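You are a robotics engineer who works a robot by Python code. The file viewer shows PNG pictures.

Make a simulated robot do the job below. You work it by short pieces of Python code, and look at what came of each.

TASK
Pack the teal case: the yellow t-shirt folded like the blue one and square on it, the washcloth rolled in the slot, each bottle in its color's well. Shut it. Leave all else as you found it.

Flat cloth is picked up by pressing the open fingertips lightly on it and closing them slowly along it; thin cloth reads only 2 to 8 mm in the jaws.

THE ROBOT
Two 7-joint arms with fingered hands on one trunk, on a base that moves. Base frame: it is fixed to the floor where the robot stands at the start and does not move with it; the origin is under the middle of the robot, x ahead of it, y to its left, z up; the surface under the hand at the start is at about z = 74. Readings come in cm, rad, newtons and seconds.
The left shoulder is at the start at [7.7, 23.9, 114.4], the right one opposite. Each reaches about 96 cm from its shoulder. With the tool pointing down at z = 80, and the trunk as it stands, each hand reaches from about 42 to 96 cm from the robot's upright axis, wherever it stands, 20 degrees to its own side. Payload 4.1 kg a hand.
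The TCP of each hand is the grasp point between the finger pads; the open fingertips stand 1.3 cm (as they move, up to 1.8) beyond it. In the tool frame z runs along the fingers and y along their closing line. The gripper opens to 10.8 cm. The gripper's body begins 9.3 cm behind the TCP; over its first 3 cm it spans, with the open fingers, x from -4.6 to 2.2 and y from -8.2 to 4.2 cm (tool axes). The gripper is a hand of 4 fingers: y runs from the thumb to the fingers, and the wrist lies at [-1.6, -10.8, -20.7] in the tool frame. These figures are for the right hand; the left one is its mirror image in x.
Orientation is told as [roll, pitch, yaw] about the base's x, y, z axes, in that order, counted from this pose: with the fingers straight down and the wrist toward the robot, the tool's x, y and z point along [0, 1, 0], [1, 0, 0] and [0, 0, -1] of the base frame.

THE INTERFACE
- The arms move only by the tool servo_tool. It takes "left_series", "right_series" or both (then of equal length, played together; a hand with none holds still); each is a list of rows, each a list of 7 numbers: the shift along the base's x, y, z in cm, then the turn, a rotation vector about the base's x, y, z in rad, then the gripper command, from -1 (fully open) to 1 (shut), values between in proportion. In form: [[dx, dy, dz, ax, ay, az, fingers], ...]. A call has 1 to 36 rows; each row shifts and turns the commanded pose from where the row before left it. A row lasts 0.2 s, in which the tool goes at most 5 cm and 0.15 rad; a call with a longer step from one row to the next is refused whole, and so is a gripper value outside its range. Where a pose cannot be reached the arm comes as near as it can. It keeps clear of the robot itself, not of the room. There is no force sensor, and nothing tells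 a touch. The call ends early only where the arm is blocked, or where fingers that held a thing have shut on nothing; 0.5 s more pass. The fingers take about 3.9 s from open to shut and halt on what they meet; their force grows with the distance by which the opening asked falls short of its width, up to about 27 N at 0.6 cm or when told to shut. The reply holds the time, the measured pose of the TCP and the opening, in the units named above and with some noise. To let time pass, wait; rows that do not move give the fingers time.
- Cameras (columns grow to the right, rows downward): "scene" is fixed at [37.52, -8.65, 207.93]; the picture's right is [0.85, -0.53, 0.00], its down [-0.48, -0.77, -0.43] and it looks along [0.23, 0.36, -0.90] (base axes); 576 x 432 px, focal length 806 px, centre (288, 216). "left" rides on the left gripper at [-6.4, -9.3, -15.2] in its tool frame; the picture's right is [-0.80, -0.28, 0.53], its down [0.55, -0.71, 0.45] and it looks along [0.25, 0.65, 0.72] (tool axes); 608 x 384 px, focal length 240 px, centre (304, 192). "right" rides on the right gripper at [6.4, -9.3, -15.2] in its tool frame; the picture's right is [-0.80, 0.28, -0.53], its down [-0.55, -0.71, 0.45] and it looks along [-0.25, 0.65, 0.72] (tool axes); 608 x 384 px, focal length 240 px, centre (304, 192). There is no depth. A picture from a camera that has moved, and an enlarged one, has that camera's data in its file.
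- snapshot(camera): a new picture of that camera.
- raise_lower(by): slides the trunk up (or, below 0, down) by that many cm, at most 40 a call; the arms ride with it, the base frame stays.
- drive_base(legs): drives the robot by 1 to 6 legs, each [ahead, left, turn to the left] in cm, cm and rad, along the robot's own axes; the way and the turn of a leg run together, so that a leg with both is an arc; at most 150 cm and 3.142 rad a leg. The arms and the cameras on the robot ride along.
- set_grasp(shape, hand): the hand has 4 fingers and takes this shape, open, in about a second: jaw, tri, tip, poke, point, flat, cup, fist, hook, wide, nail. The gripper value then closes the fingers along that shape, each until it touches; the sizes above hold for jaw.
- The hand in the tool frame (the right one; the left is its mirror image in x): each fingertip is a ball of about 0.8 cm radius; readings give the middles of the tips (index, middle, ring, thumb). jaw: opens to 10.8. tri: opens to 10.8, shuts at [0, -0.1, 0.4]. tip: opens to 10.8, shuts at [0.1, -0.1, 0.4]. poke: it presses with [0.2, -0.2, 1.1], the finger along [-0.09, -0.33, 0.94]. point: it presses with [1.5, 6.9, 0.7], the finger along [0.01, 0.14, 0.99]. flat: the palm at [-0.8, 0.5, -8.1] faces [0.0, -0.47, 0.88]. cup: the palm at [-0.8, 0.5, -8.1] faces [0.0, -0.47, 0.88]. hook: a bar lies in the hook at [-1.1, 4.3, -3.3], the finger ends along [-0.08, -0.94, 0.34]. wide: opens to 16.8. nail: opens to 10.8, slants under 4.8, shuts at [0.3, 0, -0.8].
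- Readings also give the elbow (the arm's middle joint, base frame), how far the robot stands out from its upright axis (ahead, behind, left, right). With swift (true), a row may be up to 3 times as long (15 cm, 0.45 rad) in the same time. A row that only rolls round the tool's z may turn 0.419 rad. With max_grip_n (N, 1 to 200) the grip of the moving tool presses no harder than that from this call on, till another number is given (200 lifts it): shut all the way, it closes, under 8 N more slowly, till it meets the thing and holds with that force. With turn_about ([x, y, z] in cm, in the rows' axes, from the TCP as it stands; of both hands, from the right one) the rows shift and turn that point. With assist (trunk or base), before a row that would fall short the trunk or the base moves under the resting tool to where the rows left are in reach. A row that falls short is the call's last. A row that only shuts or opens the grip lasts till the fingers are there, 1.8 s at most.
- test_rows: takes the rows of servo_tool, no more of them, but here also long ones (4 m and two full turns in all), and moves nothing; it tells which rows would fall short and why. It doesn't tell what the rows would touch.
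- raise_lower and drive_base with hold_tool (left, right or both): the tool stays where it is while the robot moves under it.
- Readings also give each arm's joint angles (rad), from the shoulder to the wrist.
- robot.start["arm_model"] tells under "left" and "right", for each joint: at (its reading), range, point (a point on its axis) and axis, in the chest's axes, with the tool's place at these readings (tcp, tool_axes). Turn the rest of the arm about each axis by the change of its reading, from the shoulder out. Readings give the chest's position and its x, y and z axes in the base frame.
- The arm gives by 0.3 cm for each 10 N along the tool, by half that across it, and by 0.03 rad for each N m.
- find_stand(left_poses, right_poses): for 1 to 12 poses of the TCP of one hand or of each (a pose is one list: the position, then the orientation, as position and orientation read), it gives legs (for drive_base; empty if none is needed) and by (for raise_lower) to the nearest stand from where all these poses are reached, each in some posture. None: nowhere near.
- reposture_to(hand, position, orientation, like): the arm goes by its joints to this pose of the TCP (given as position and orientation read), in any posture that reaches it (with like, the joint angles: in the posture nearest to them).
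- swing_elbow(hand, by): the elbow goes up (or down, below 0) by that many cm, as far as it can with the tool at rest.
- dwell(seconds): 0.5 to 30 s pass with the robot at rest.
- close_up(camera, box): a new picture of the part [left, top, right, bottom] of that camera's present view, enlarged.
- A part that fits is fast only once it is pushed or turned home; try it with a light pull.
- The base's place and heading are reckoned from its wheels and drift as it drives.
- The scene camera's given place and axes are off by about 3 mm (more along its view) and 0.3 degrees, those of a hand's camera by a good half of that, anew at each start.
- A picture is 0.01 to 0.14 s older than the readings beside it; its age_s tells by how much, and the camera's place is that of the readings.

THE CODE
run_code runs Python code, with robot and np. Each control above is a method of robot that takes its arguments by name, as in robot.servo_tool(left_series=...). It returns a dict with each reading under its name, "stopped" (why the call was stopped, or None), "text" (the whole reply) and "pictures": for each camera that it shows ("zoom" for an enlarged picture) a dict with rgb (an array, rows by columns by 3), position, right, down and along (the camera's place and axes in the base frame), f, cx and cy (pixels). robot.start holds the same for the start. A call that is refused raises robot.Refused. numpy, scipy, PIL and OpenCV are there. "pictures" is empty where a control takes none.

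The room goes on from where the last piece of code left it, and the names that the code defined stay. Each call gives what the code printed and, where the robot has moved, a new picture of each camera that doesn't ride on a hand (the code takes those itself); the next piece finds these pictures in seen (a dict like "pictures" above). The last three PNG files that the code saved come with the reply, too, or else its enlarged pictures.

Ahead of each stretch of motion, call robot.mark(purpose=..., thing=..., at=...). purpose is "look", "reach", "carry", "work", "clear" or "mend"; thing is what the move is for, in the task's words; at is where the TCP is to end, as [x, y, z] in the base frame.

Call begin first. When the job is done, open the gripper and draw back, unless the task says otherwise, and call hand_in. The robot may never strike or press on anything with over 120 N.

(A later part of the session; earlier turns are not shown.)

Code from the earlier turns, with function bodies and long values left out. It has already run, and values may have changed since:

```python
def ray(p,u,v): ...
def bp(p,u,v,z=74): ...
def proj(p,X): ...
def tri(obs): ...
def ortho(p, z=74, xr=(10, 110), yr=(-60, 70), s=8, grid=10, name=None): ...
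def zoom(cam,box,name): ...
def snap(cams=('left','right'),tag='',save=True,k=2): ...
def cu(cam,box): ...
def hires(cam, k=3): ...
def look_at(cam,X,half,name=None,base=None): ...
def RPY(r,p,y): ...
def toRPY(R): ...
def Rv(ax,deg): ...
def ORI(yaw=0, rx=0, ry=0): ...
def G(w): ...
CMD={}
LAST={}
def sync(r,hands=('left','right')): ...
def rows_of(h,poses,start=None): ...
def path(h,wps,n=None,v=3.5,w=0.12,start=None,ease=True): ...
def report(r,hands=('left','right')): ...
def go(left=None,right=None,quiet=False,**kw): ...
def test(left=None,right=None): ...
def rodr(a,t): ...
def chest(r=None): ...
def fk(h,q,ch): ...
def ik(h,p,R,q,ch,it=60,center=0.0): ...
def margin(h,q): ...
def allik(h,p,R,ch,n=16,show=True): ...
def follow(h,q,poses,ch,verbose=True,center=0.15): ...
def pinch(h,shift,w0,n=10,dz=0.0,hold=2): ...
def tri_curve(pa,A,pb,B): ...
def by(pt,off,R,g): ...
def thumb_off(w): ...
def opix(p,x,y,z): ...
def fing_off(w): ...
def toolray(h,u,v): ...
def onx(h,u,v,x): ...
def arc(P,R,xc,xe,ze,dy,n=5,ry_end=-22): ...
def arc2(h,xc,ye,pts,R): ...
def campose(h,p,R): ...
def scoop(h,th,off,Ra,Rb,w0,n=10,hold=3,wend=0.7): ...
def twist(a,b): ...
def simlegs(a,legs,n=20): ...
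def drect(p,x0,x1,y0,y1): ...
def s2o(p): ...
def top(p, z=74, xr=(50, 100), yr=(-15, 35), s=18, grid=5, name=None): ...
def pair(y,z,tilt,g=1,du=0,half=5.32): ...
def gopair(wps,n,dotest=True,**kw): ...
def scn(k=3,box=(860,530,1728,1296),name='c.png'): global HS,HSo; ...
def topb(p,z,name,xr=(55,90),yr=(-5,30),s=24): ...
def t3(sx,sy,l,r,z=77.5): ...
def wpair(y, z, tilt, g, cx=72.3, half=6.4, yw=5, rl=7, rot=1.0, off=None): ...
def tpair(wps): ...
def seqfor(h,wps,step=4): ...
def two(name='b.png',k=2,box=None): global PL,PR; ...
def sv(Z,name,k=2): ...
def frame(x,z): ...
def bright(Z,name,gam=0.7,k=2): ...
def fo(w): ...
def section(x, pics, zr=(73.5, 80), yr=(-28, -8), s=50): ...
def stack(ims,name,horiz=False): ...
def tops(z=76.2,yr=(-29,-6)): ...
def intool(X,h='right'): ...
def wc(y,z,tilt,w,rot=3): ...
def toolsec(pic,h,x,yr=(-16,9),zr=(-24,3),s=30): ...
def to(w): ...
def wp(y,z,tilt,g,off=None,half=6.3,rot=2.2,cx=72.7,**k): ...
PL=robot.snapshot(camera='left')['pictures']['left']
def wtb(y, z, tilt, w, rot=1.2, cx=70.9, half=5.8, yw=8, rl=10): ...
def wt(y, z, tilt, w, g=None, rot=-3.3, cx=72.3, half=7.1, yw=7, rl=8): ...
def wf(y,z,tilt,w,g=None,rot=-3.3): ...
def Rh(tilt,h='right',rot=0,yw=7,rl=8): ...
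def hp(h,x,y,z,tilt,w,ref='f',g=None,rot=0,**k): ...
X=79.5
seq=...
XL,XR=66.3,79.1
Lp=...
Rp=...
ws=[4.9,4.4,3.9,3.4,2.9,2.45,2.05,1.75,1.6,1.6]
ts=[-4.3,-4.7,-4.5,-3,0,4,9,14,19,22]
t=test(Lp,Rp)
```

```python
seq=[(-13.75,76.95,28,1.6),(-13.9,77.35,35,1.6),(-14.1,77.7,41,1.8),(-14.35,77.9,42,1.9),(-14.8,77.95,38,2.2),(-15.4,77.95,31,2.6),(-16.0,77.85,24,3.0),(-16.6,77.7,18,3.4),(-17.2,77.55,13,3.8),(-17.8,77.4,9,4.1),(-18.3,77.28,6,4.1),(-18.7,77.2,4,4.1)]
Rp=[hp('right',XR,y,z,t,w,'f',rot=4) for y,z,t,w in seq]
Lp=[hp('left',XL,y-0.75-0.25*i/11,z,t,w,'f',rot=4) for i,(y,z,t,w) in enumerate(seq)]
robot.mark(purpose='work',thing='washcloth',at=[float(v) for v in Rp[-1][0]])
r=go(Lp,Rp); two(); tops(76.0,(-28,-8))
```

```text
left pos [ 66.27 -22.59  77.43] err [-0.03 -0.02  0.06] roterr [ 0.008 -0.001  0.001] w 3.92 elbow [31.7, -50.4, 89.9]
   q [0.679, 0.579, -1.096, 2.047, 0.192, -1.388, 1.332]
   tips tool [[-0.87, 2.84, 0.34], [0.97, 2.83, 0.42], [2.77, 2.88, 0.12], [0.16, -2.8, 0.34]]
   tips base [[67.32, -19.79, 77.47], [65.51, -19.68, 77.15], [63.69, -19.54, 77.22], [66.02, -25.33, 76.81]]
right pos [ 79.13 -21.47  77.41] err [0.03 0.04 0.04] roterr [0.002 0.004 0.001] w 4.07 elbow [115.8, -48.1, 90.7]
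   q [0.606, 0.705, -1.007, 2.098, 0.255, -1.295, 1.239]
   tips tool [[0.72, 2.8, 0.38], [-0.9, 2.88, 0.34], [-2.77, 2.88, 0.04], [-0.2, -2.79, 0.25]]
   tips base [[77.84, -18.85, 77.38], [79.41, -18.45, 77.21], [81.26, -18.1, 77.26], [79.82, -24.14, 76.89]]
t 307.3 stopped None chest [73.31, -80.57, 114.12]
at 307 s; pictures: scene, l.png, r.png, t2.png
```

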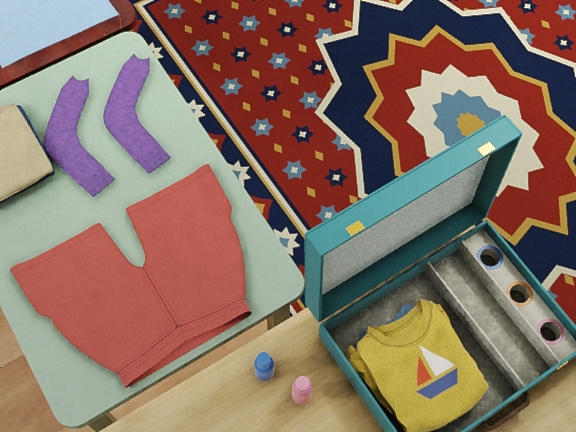

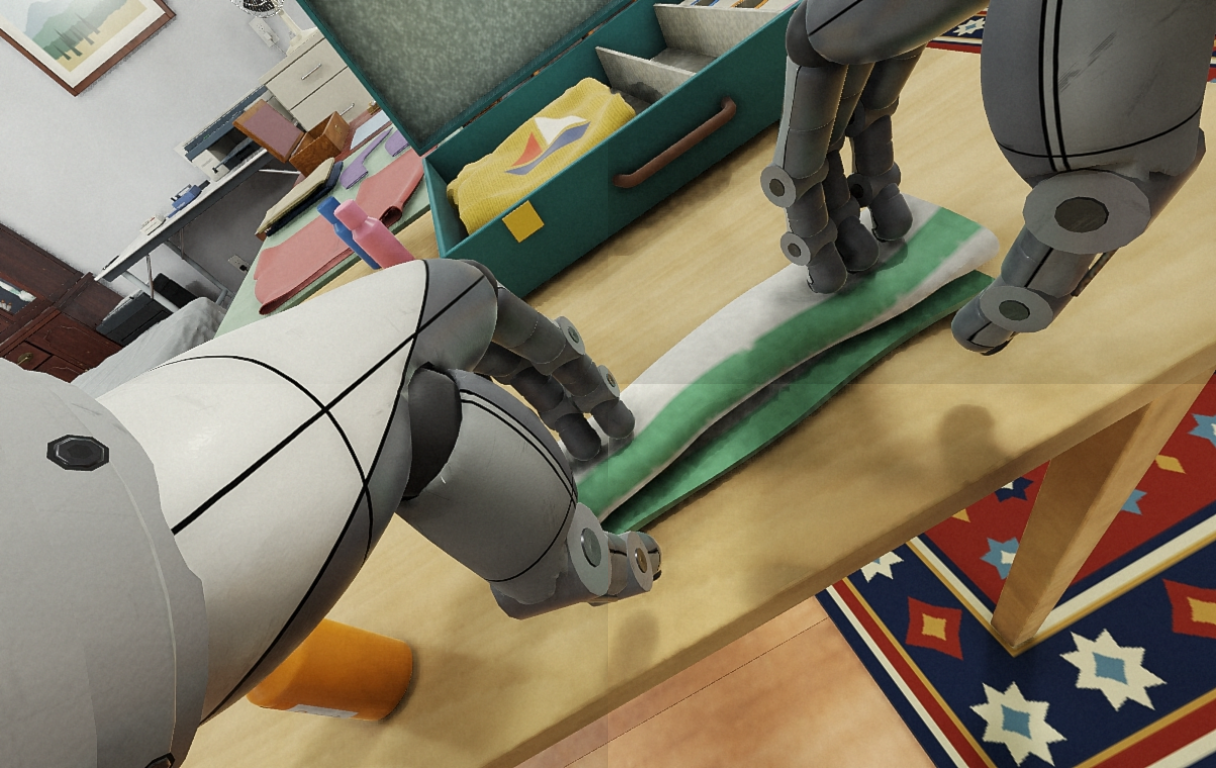

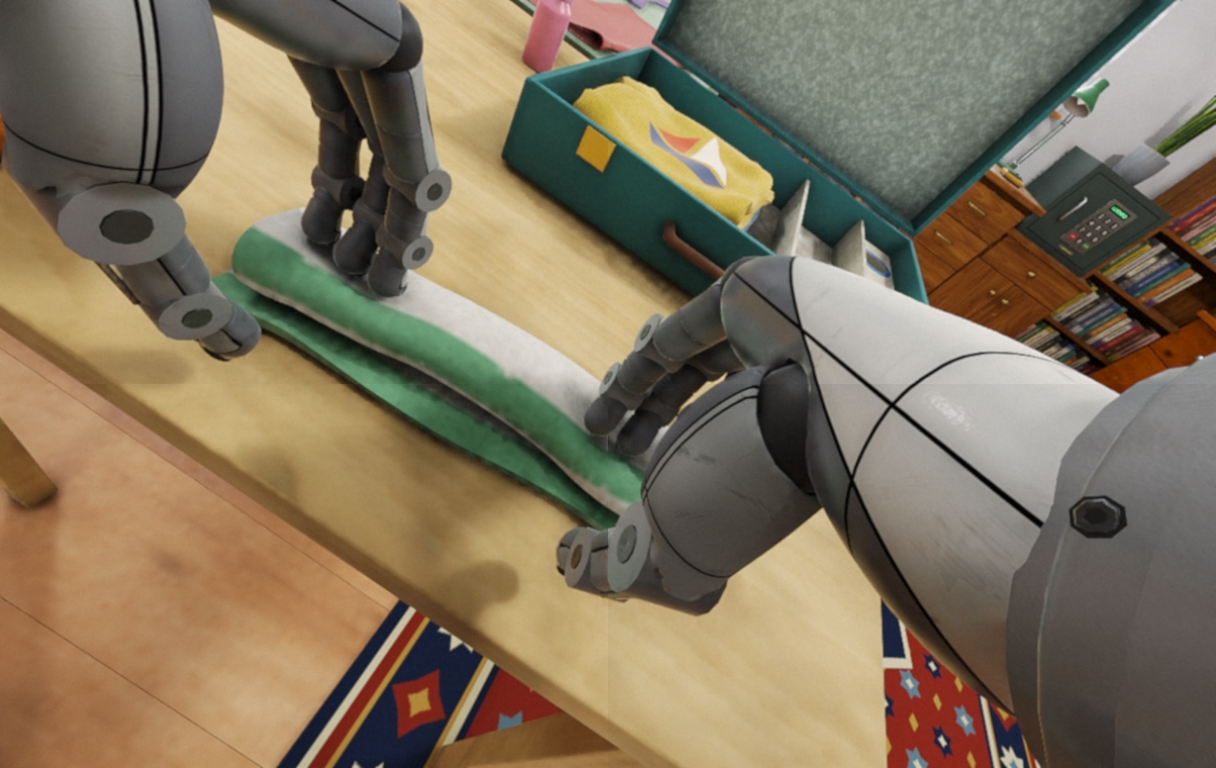

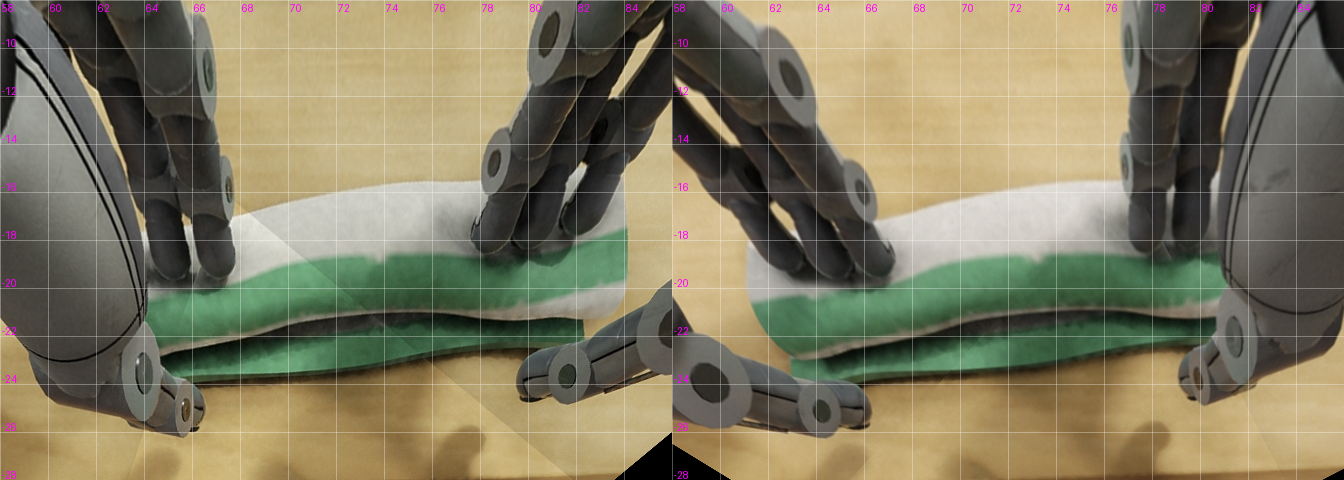

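```python
wL,wR=5.7,6.1
Lp=path('left',[hp('left',XL,-19.4,78.7,2,4.6,rot=5),hp('left',XL,-16.8,78.5,-2,5.4,rot=8),hp('left',XL,-16.0,76.9,-4,wL,rot=9),hp('left',XL,-23.3,75.48,-3.5,wL,'t',rot=9)],n=8)
Rp=path('right',[hp('right',XR,-18.3,78.7,2,4.8,rot=4),hp('right',XR,-15.2,78.5,-2,5.8,rot=4),hp('right',XR,-14.2,76.9,-4,wR,rot=3),hp('right',XR,-21.9,75.48,-3.5,wR,'t',rot=3)],n=8)
fr=[0.12,0.24,0.36,0.48,0.6,0.71,0.82,0.92,1,1]; ts=[-3.8,-4.2,-4.2,-3,0,4,9,14,19,22]
for i,(s,t) in enumerate(zip(fr,ts)):
    s2=s*0.97+0.03*(i==9)
    Lp.append(hp('left',XL,-23.3+s2*6.0,75.46,t,wL+(1.85-wL)*s,'t',rot=9-6*s)); Rp.append(hp('right',XR,-21.9+s2*5.2,75.46,t,wR+(1.85-wR)*s,'t',rot=3))
robot.mark(purpose='work',thing='washcloth',at=[float(v) for v in Rp[-1][0]])
t=test(Lp,Rp)
if 'every row' in t['text']:
    r=go(Lp,Rp); two(); tops(74.45,(-28,-8))
```

```text
every row is in reach
left fingertips at the last pose, as now bent (base frame): [[67.4, -13.3, 77.2], [65.6, -13.0, 77.0], [63.7, -12.9, 77.2], [65.9, -18.3, 75.0]]
right fingertips at the last pose, as now bent (base frame): [[77.8, -12.7, 77.2], [79.4, -12.3, 77.1], [81.3, -12.0, 77.3], [79.7, -17.6, 75.0]]
left pos [ 66.25 -15.91  76.37] err [-0.05 -0.04 -0.01] roterr [ 0.002  0.    -0.001] w 1.85 elbow [33.1, -51.8, 87.7]
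   q [0.625, 0.531, -1.11, 1.824, -0.192, -1.103, 1.36]
   tips tool [[-0.8, 1.52, 0.32], [1.0, 1.7, 0.43], [2.87, 1.39, -0.01], [-0.13, -0.94, 0.1]]
   tips base [[67.19, -14.48, 76.73], [65.44, -14.07, 76.56], [63.51, -14.31, 76.69], [66.32, -16.75, 75.92]]
right pos [ 79.06 -15.25  76.45] err [-0.04  0.04  0.07] roterr [-0.003  0.003  0.003] w 1.84 elbow [114.2, -50.3, 87.6]
   q [0.525, 0.634, -1.0, 1.892, -0.161, -1.033, 1.286]
   tips tool [[0.88, 1.3, 0.33], [-0.99, 1.43, 0.25], [-2.65, 1.14, 0.05], [0.09, -0.91, 0.08]]
   tips base [[77.93, -14.14, 76.72], [79.74, -13.65, 76.69], [81.43, -13.62, 76.62], [79.11, -16.07, 76.03]]
t 311.5 stopped None chest [73.31, -80.56, 114.16]
at 312 s; pictures: scene, l.png, r.png, t2.png
```

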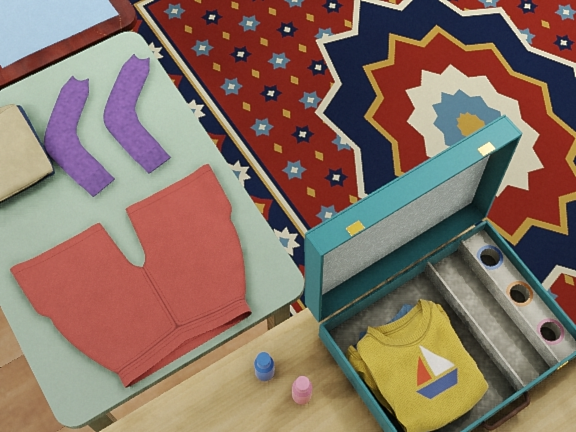

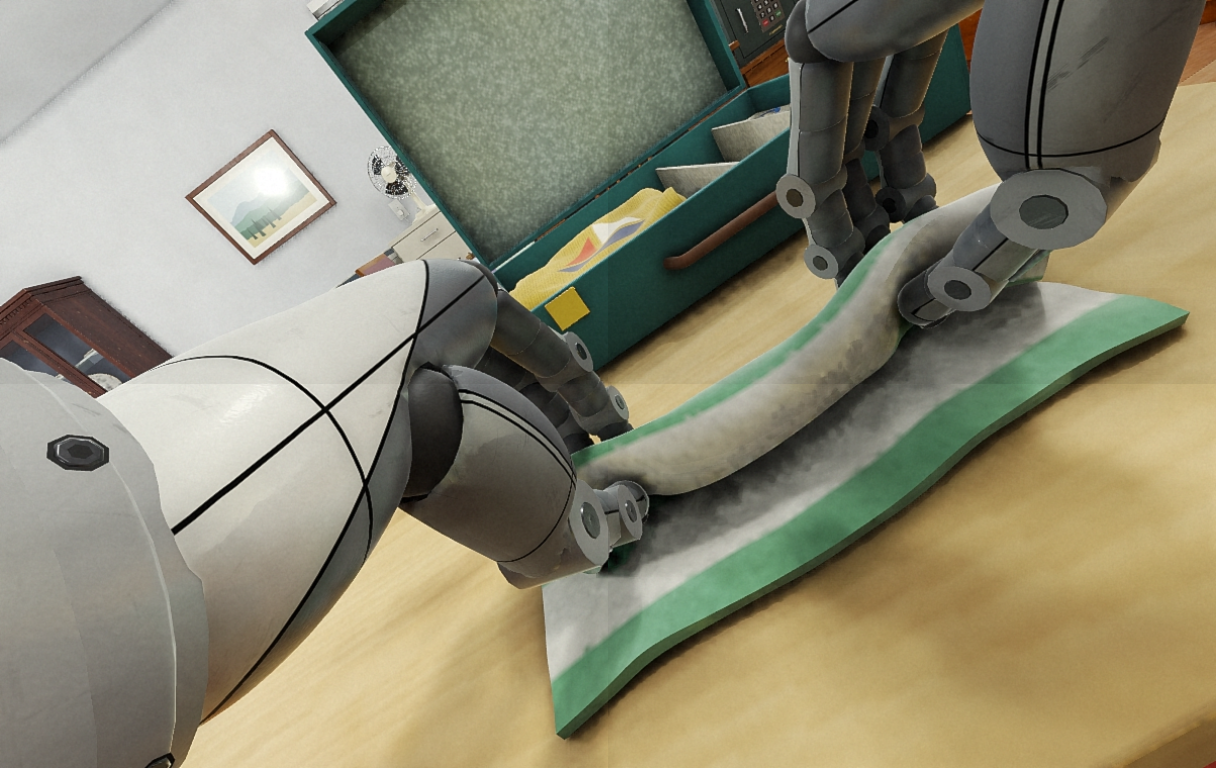

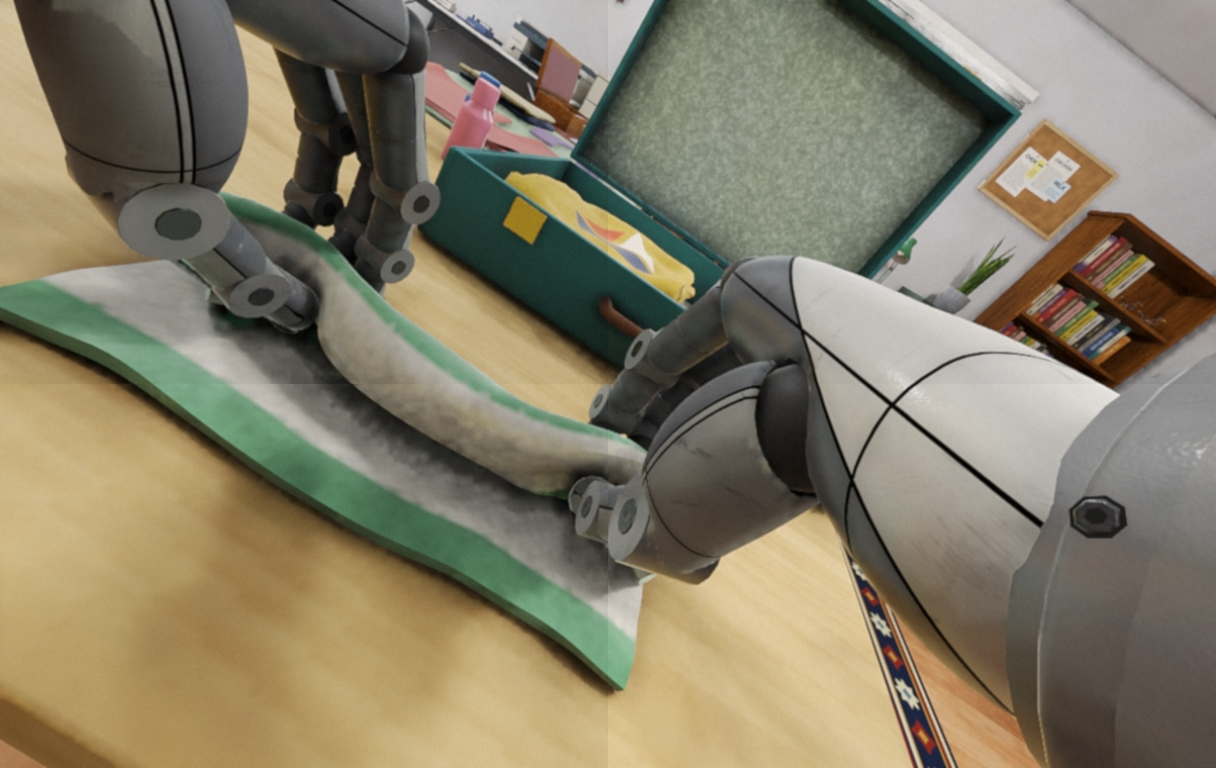

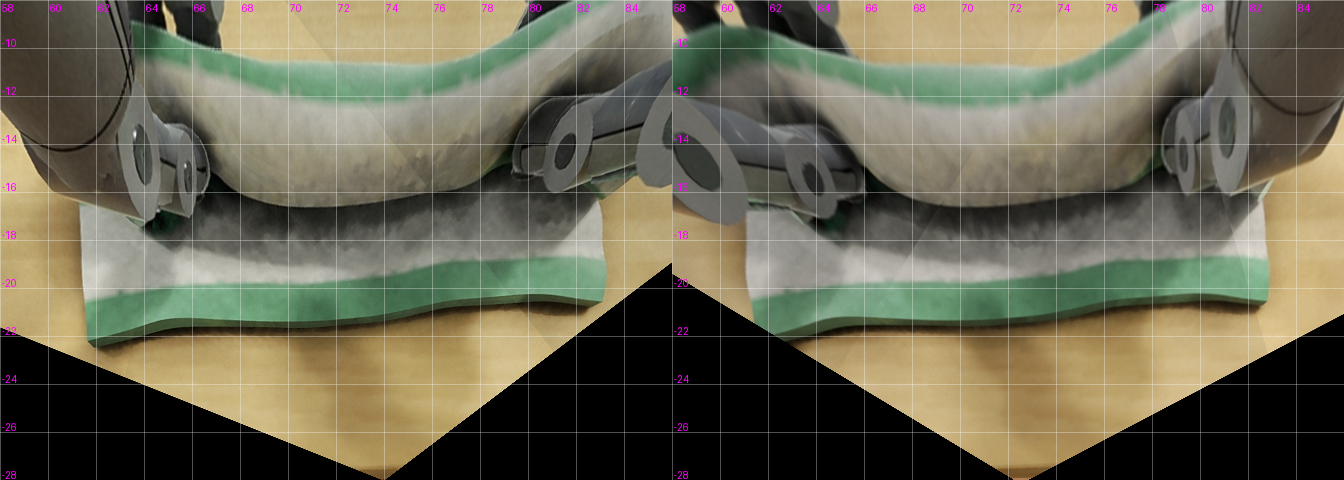

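```python
seq=[(-13.7,77.0,28,1.85),(-13.9,77.4,35,1.85),(-14.1,77.75,41,1.85),(-14.35,77.95,42,1.95),(-14.8,78.0,38,2.25),(-15.4,78.0,31,2.65),(-16.0,77.9,24,3.05),(-16.6,77.75,18,3.45),(-17.2,77.6,13,3.85),(-17.8,77.45,9,4.1),(-18.4,77.3,6,4.1),(-18.9,77.2,3,4.1),(-19.3,77.1,1,4.1),(-19.55,77.0,0,4.1)]
Rp=[hp('right',XR,y,z,t,w,'f',rot=3) for y,z,t,w in seq]
Lp=[hp('left',XL,y-0.6,z,t,w,'f',rot=3) for i,(y,z,t,w) in enumerate(seq)]
robot.mark(purpose='work',thing='washcloth',at=[float(v) for v in Rp[-1][0]])
r=go(Lp,Rp); two(); tops(76.0,(-28,-8))
```

```text
left pos [ 66.22 -22.95  77.41] err [-0.08  0.05  0.04] roterr [ 0.006 -0.002  0.002] w 4.07 elbow [32.1, -50.3, 89.6]
   q [0.674, 0.564, -1.042, 2.046, 0.288, -1.417, 1.269]
   tips tool [[-0.96, 2.82, 0.39], [1.01, 2.8, 0.43], [2.82, 2.85, 0.13], [0.21, -2.86, 0.27]]
   tips base [[67.41, -20.2, 77.22], [65.47, -20.08, 76.91], [63.64, -19.91, 76.95], [65.86, -25.78, 77.05]]
right pos [ 79.11 -22.27  77.46] err [0.01 0.08 0.09] roterr [-0.005  0.001 -0.002] w 4.03 elbow [114.6, -48.2, 89.7]
   q [0.59, 0.661, -0.944, 2.103, 0.33, -1.388, 1.196]
   tips tool [[0.81, 2.79, 0.44], [-1.07, 2.76, 0.37], [-2.84, 2.89, 0.01], [-0.15, -2.83, 0.41]]
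   tips base [[77.78, -19.66, 77.17], [79.63, -19.37, 76.98], [81.39, -18.94, 77.09], [79.68, -25.04, 77.0]]
t 314.8 stopped None chest [73.31, -80.55, 114.15]
at 315 s; pictures: scene, l.png, r.png, t2.png
```

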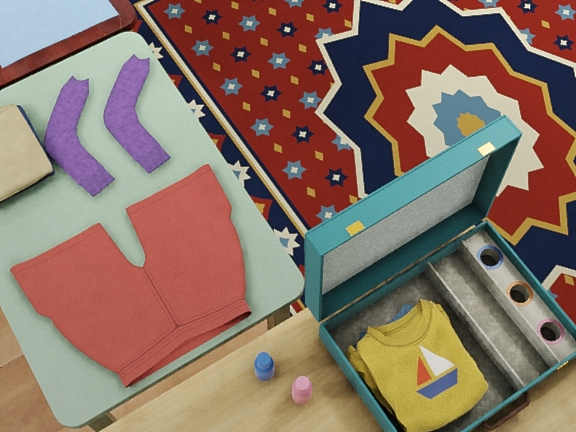

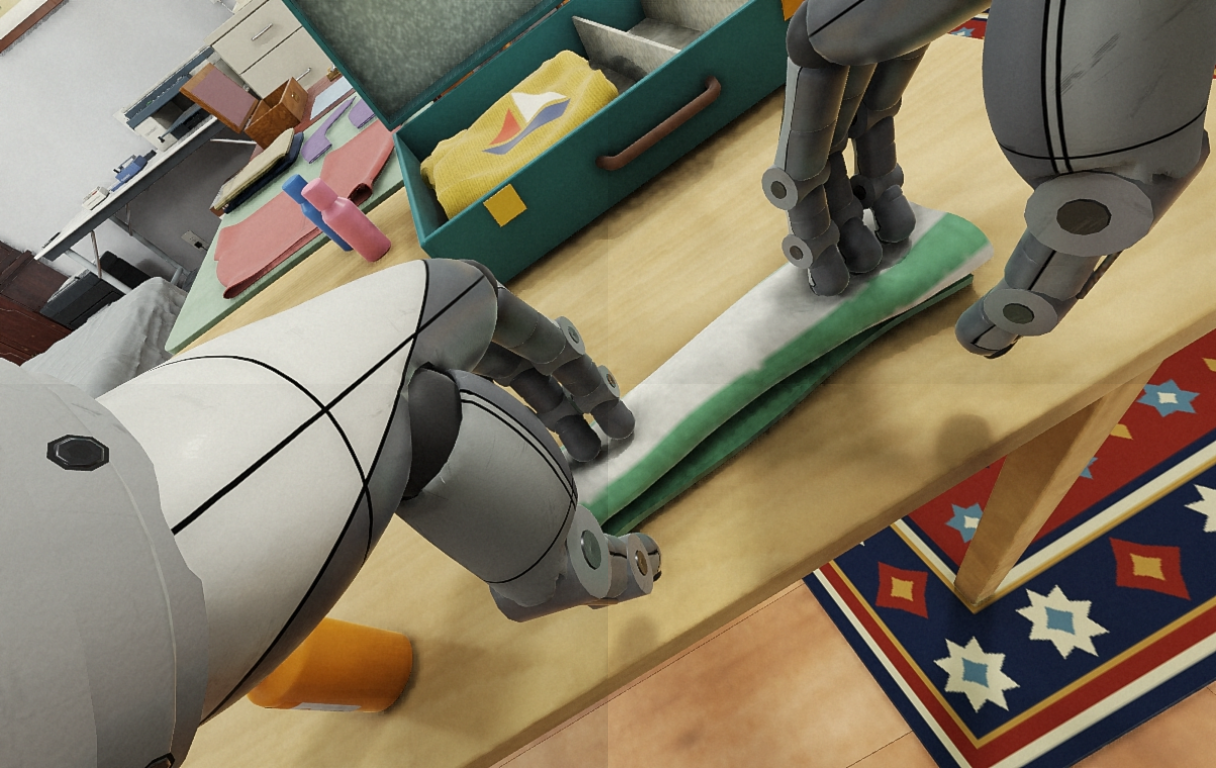

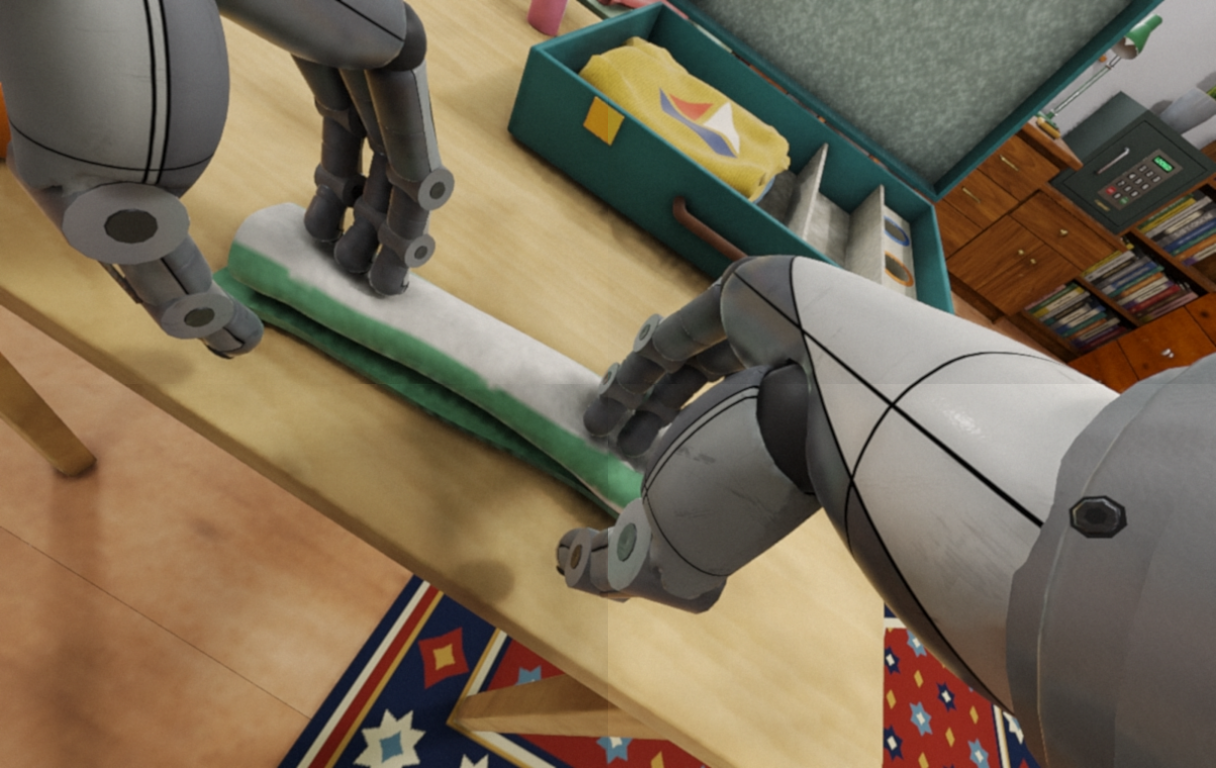

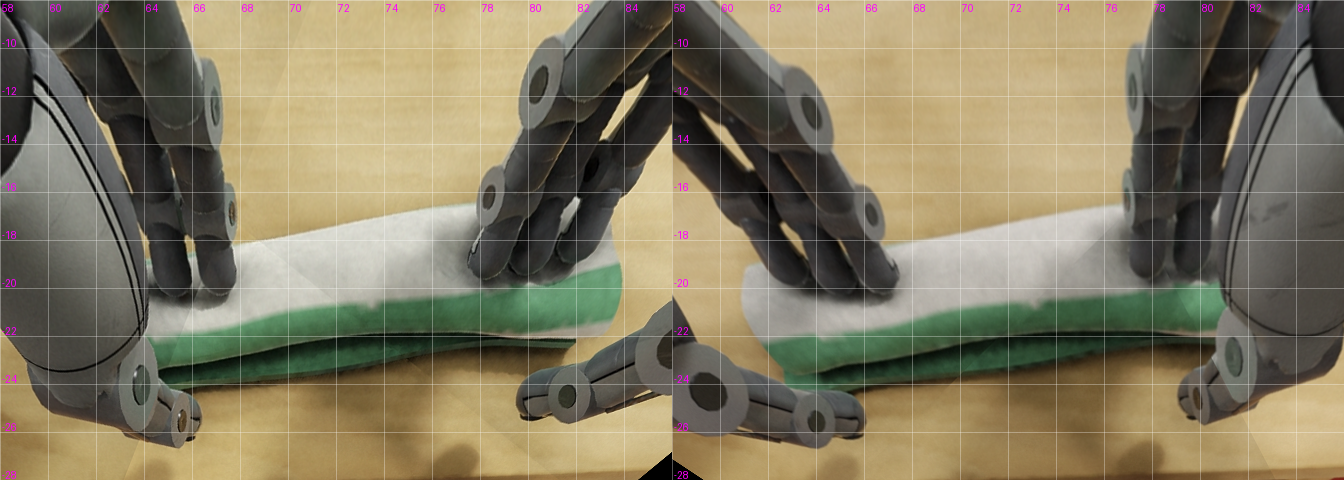

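```python
K=dict(yw=4,rl=15,rot=6)
Rp=path('right',[hp('right',79.1,-19.3,78.7,0,4.5,rot=3),hp('right',77.0,-17.0,79.0,-5,5.4,yw=5,rl=12,rot=5),hp('right',75.0,-15.4,77.6,-10,6.2,**K)],n=8)
fin=hp('right',75.0,-18.1,75.3,-15,1.5,**K)
t=test(None,Rp+[fin])
p,R,g=fin; print(np.round(p+np.array([[0.8,1.3,0.35],[-1,1.4,0.35],[-2.75,1.2,0],[0.1,-1.1,0.15]])@R.T,2))
if 'every row' in t['text']:
    robot.mark(purpose='reach',thing='washcloth',at=[float(v) for v in fin[0]])
    r=go(None,Rp); two(); tops(76.0,(-28,-8))
```

```text
every row is in reach
right fingertips at the last pose, as now bent (base frame): [[73.6, -16.9, 75.3], [75.4, -16.7, 74.8], [77.2, -16.3, 74.6], [75.6, -22.1, 76.4]]
[[ 73.93 -18.4   75.64]
 [ 75.64 -18.12  75.13]
 [ 77.43 -18.04  75.04]
 [ 75.05 -20.57  76.22]]
right pos [ 74.97 -19.09  78.62] err [-0.03  0.02  0.01] roterr [0.    0.005 0.004] w 6.01 elbow [110.9, -44.3, 91.4]
   q [0.71, 0.583, -0.869, 1.934, 0.625, -1.368, 1.171]
   tips tool [[0.91, 3.74, 0.4], [-0.99, 3.81, 0.43], [-2.8, 3.84, 0.03], [-0.44, -3.82, 0.32]]
   tips base [[73.35, -15.65, 77.91], [75.14, -15.34, 77.35], [76.96, -15.0, 77.24], [75.98, -22.81, 78.79]]
t 316.6 stopped None chest [73.27, -80.51, 114.28]
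at 317 s; pictures: scene, l.png, r.png, t2.png
```

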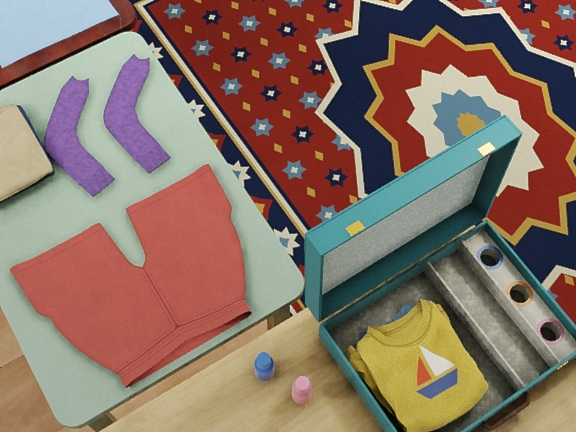

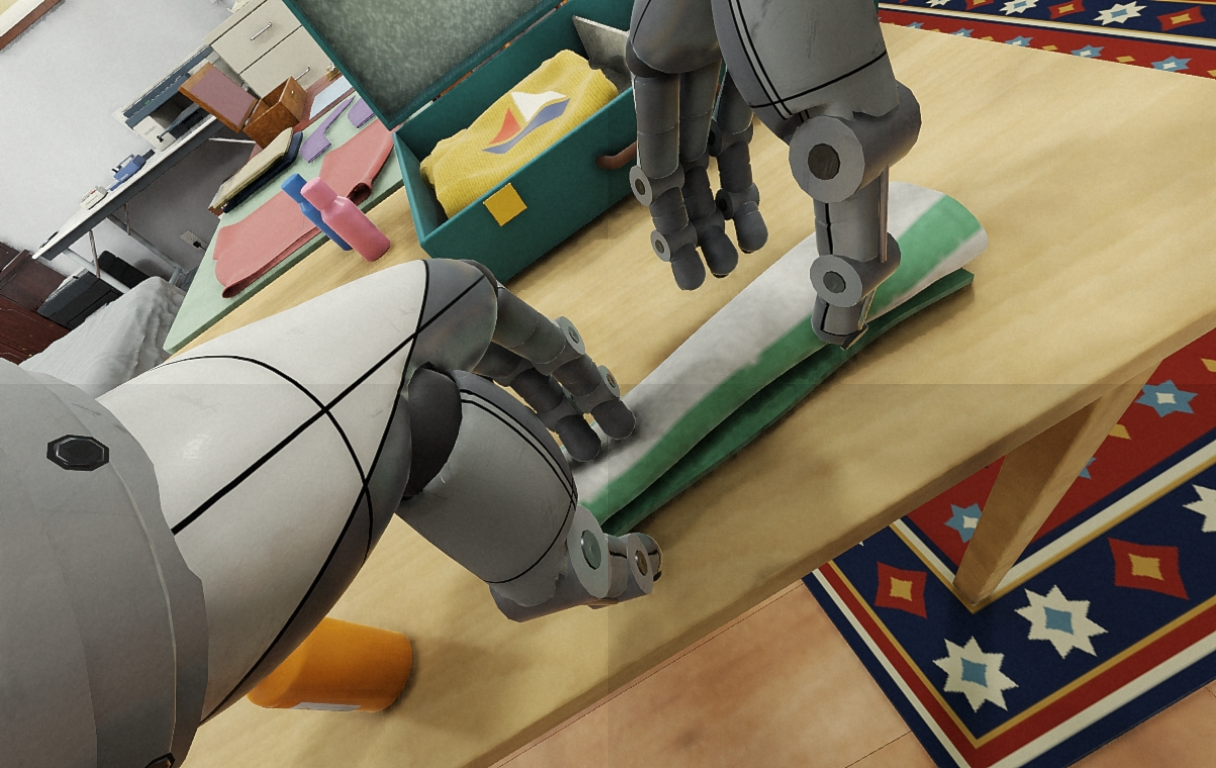

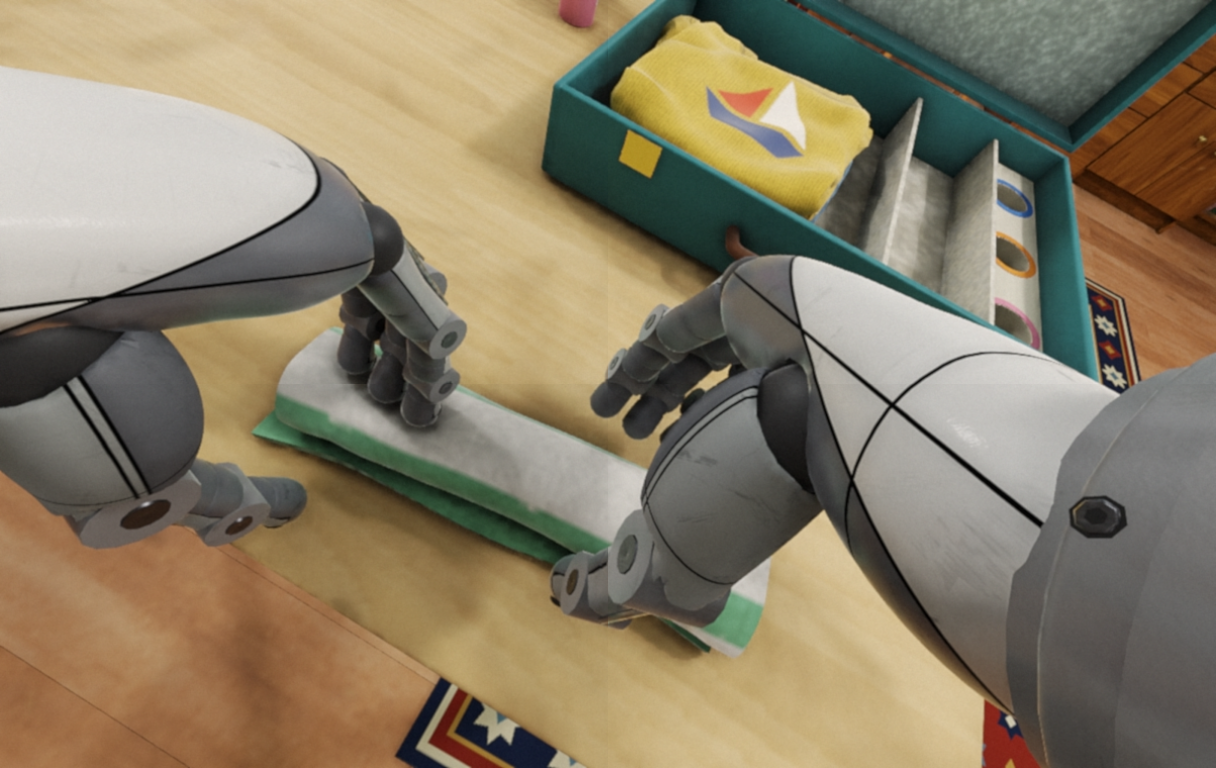

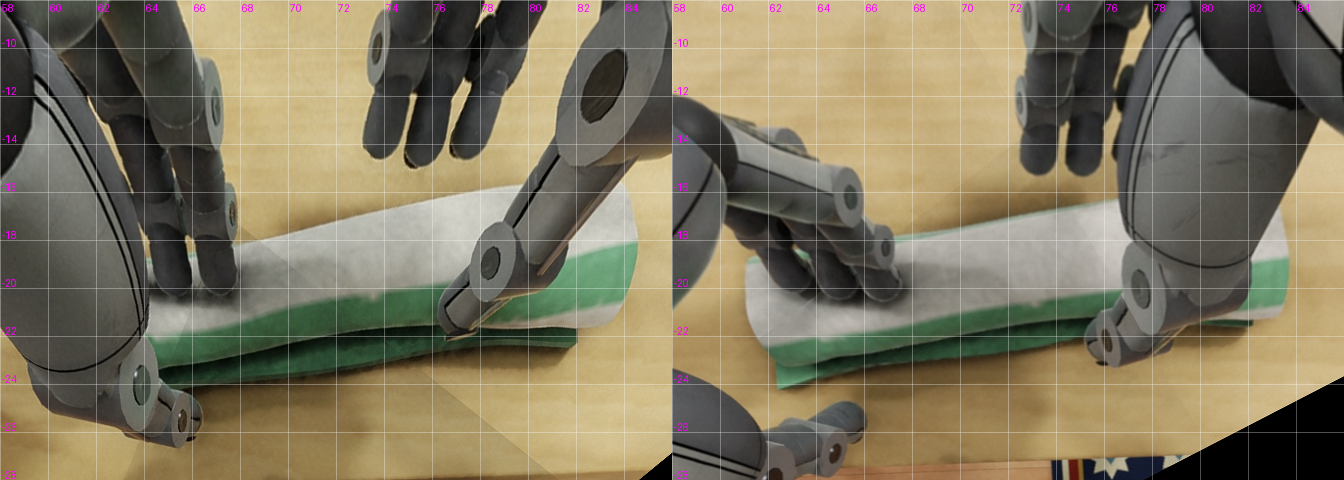

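```python
K=dict(yw=3,rl=15,rot=7); XG=74.4
Rp=path('right',[hp('right',XG,-15.5,75.25,-9.5,5.9,**K)],n=4)
ws=[5.35,4.8,4.25,3.7,3.15,2.6,2.05,1.5,1.0,0.4,0,0]
for w in ws:
    we=max(w,1.2); tl=-9.5-7*(5.9-we)/4.7
    R=Rh(tl,'right',**K); c=np.array([XG,-19.15,75.85-0.1*(5.9-we)/4.7]); p=c-R@np.array([0,0,0.35]); p[0]=XG
    Rp.append((p,R,G(w)))
t=test(None,Rp)
if 'every row' in t['text']:
    robot.mark(purpose='reach',thing='washcloth',at=[float(v) for v in Rp[-1][0]])
    r=go(None,Rp,max_grip_n=11); two()
```

```text
every row is in reach
right fingertips at the last pose, as now bent (base frame): [[72.8, -15.6, 74.9], [74.6, -15.4, 74.4], [76.4, -15.0, 74.3], [75.4, -22.7, 76.8]]
right pos [ 74.36 -19.04  76.15] err [-0.04  0.    0.08] roterr [ 0.002  0.002 -0.002] w 1.1 elbow [109.2, -43.5, 91.4]
   q [0.735, 0.541, -0.874, 1.829, 0.721, -1.391, 1.143]
   tips tool [[0.94, 0.96, 0.4], [-1.06, 1.23, 0.46], [-2.68, 0.69, 0.01], [-0.01, -1.26, 0.21]]
   tips base [[73.21, -18.34, 75.77], [75.07, -17.91, 75.11], [76.82, -18.14, 75.25], [74.53, -20.3, 76.29]]
t 320.5 stopped None chest [73.28, -80.53, 114.28]
at 321 s; pictures: scene, l.png, r.png
```

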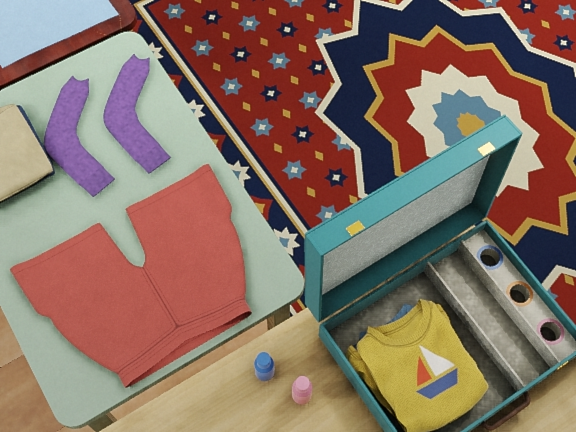

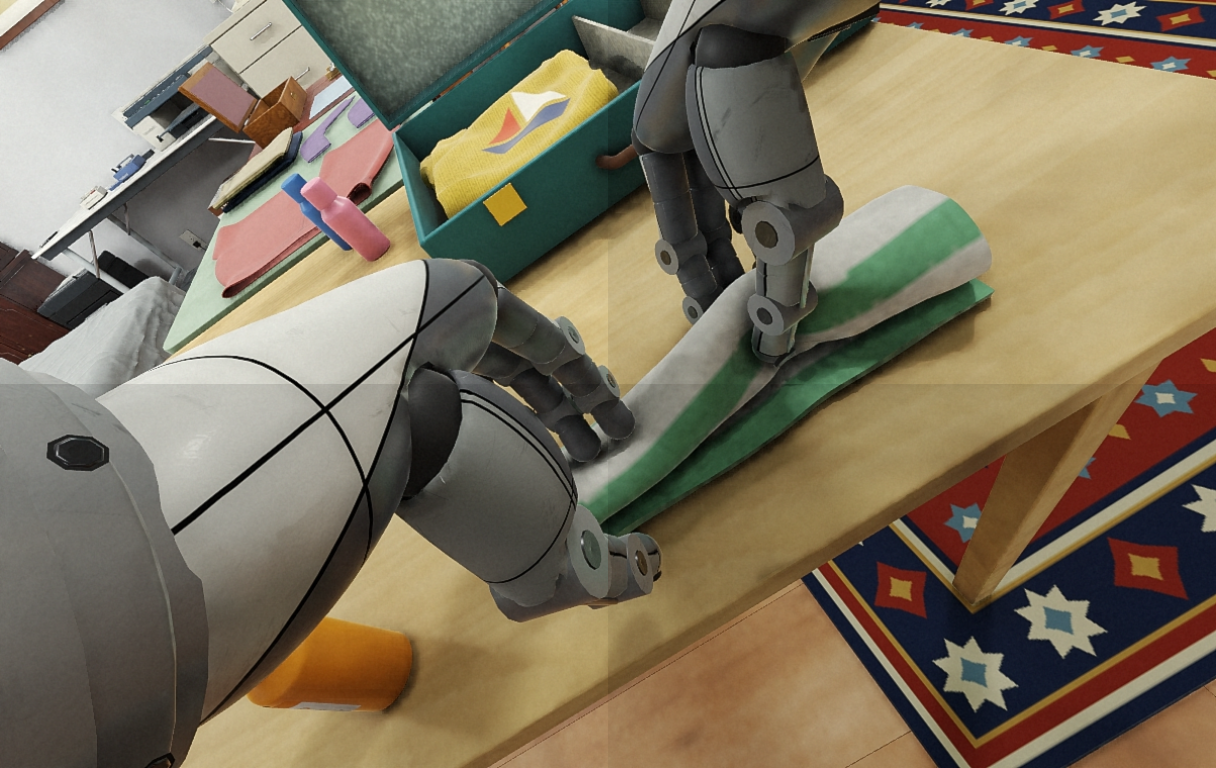

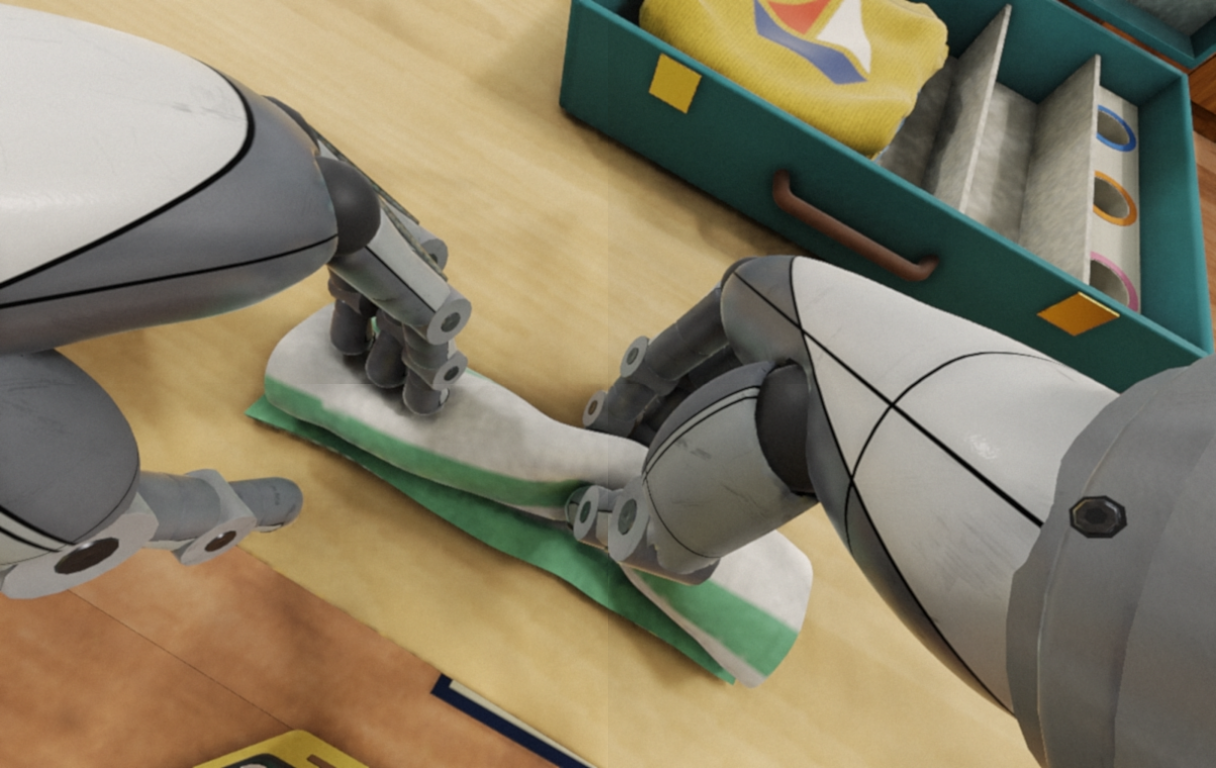

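```python
print('leg foot',bp(PL,972,608,0))
def chs(bx,by_,hd,dz=0): return (np.array([bx,by_,114.3+dz]),Rv('z',hd))
def best(h,poses,ch,q0):
    out=[]
    for p,R in poses:
        q=np.array(q0,float)
        q,e1,e2,pts=ik(h,np.array(p,float),R,q,ch,it=80,center=0.3)
        out.append('%.2f%sj%d q4=%.2f'%(margin(h,q).min(),'!' if e1>0.2 or e2>0.02 else ' ',margin(h,q).argmin()+1,q[3]))
    return ' | '.join(out)
r=LAST['r']
Rs=[((86,16,78.5),Rh(8,'right',rot=91.5,yw=3,rl=15)),((86,16,90),Rh(-5,'right',rot=91.5,yw=3,rl=15))]
Ls=[((91.8,22,81.8),ORI(85,8)),((91.8,22,87),ORI(85,8)),((92.8,6,81.8),ORI(80,8)),((47.8,24.5,81.2),ORI(95,8)),((51.3,17.8,81.2),ORI(90,8))]
for st in ((85,-58,93,0),(88,-57,100,0),(92,-56,100,0),(88,-56,100,-8),(88,-57,104,0),(92,-57,105,0)):
    ch=chs(*st); print(st); print('  R',best('right',Rs,ch,[1.2,0.5,-0.9,0.9,0.9,-1.2,0.0])); print('  L',best('left',Ls,ch,[1.2,0.4,-0.9,0.9,0.7,-1.1,1.0]))
```

```text
leg foot [ 90.7975498  -24.55994819   0.        ]
(85, -58, 93, 0)
  R 0.18!j4 q4=0.22 | 0.33!j4 q4=0.36
  L 0.54 j2 q4=1.03 | 0.60 j2 q4=1.12 | 0.61 j6 q4=1.71 | 1.14 j6 q4=1.21 | 0.96 j4 q4=1.55
(88, -57, 100, 0)
  R 0.55 j6 q4=0.71 | 0.51 j6 q4=0.93
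  L 0.46 j2 q4=0.98 | 0.51 j2 q4=1.07 | 0.66 j6 q4=1.69 | 1.01 j2 q4=1.06 | 1.06 j4 q4=1.45
(92, -56, 100, 0)
  R 0.59 j6 q4=0.74 | 0.53 j6 q4=0.93
  L 0.56 j2 q4=1.13 | 0.61 j2 q4=1.22 | 0.64 j6 q4=1.80 | 1.02 j4 q4=1.06 | 1.06 j4 q4=1.45
(88, -56, 100, -8)
  R 0.56 j6 q4=1.01 | 0.47 j6 q4=1.03
  L 0.56 j2 q4=1.17 | 0.60 j2 q4=1.21 | 0.63 j6 q4=1.84 | 1.05 j6 q4=1.23 | 0.92 j4 q4=1.59
(88, -57, 104, 0)
  R 0.58 j6 q4=0.90 | 0.54 j6 q4=1.07
  L 0.35 j2 q4=0.85 | 0.41 j2 q4=0.96 | 0.59 j2 q4=1.63 | 0.90 j2 q4=0.94 | 1.05 j2 q4=1.37
(92, -57, 105, 0)
  R 0.61 j6 q4=0.87 | 0.55 j6 q4=1.03
  L 0.42 j2 q4=0.93 | 0.47 j2 q4=1.03 | 0.65 j2 q4=1.68 | 0.79 j4 q4=0.82 | 1.07 j2 q4=1.31
at 321 s; pictures: none, as the robot has not moved
```

```python
pl,Rl,gl=CMD['left']; pr,Rr_,gr=CMD['right']
Lp=path('left',[(pl+[-0.3,0,2.5],Rl,G(4.1)),(np.array([61,-23.5,86.5]),Rl,G(4.3)),(np.array([52.0,-23.2,87.5]),ORI(88,5),G(4.5))],n=12)
Rp=[CMD['right']]*2+path('right',[(pr+[0.2,0,4.5],Rh(-12,'right',**K),1.),(np.array([75.5,-17.5,86.5]),Rh(-8,'right',rot=25,yw=3,rl=15),1.),(np.array([76.5,-15,90]),Rh(-3,'right',rot=83,yw=3,rl=15),1.)],n=20)
t=test(Lp,Rp)
if 'every row' in t['text']:
    robot.mark(purpose='carry',thing='washcloth',at=[76.5,-15,90])
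    r=go(Lp,Rp); two()
```

```text
every row is in reach
left fingertips at the last pose, as now bent (base frame): [[52.9, -20.4, 87.4], [51.0, -20.3, 87.4], [49.3, -20.2, 87.7], [51.7, -26.0, 87.0]]
right fingertips at the last pose, as now bent (base frame): [[75.4, -15.9, 89.8], [75.4, -14.0, 89.3], [76.0, -12.3, 89.3], [77.8, -15.1, 89.9]]
left pos [ 51.92 -23.15  87.51] err [-0.08  0.05  0.01] roterr [ 0.004 -0.003 -0.002] w 4.45 elbow [22.3, -53.1, 96.7]
   q [0.677, 0.878, -0.841, 2.293, 0.449, -1.529, 1.157]
   tips tool [[-0.89, 2.94, 0.37], [1.07, 2.97, 0.38], [2.76, 3.08, 0.05], [0.27, -2.98, 0.23]]
   tips base [[52.92, -20.22, 87.41], [50.96, -20.12, 87.4], [49.27, -19.98, 87.74], [51.54, -26.08, 87.01]]
right pos [ 76.44 -14.94  90.03] err [-0.06  0.06  0.03] roterr [-0.007  0.002 -0.002] w 0.29 elbow [107.7, -35.9, 103.6]
   q [1.086, 0.6, -0.707, 1.449, 1.674, -1.491, -0.424]
   tips tool [[0.86, 0.86, 0.48], [-1.02, 1.0, 0.5], [-2.67, 0.19, 0.15], [0.0, -1.3, 0.19]]
   tips base [[75.52, -15.83, 89.77], [75.53, -14.02, 89.24], [76.47, -12.4, 89.16], [77.74, -15.09, 89.9]]
t 325.4 stopped None chest [73.21, -80.47, 114.23]
at 326 s; pictures: scene, l.png, r.png
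```

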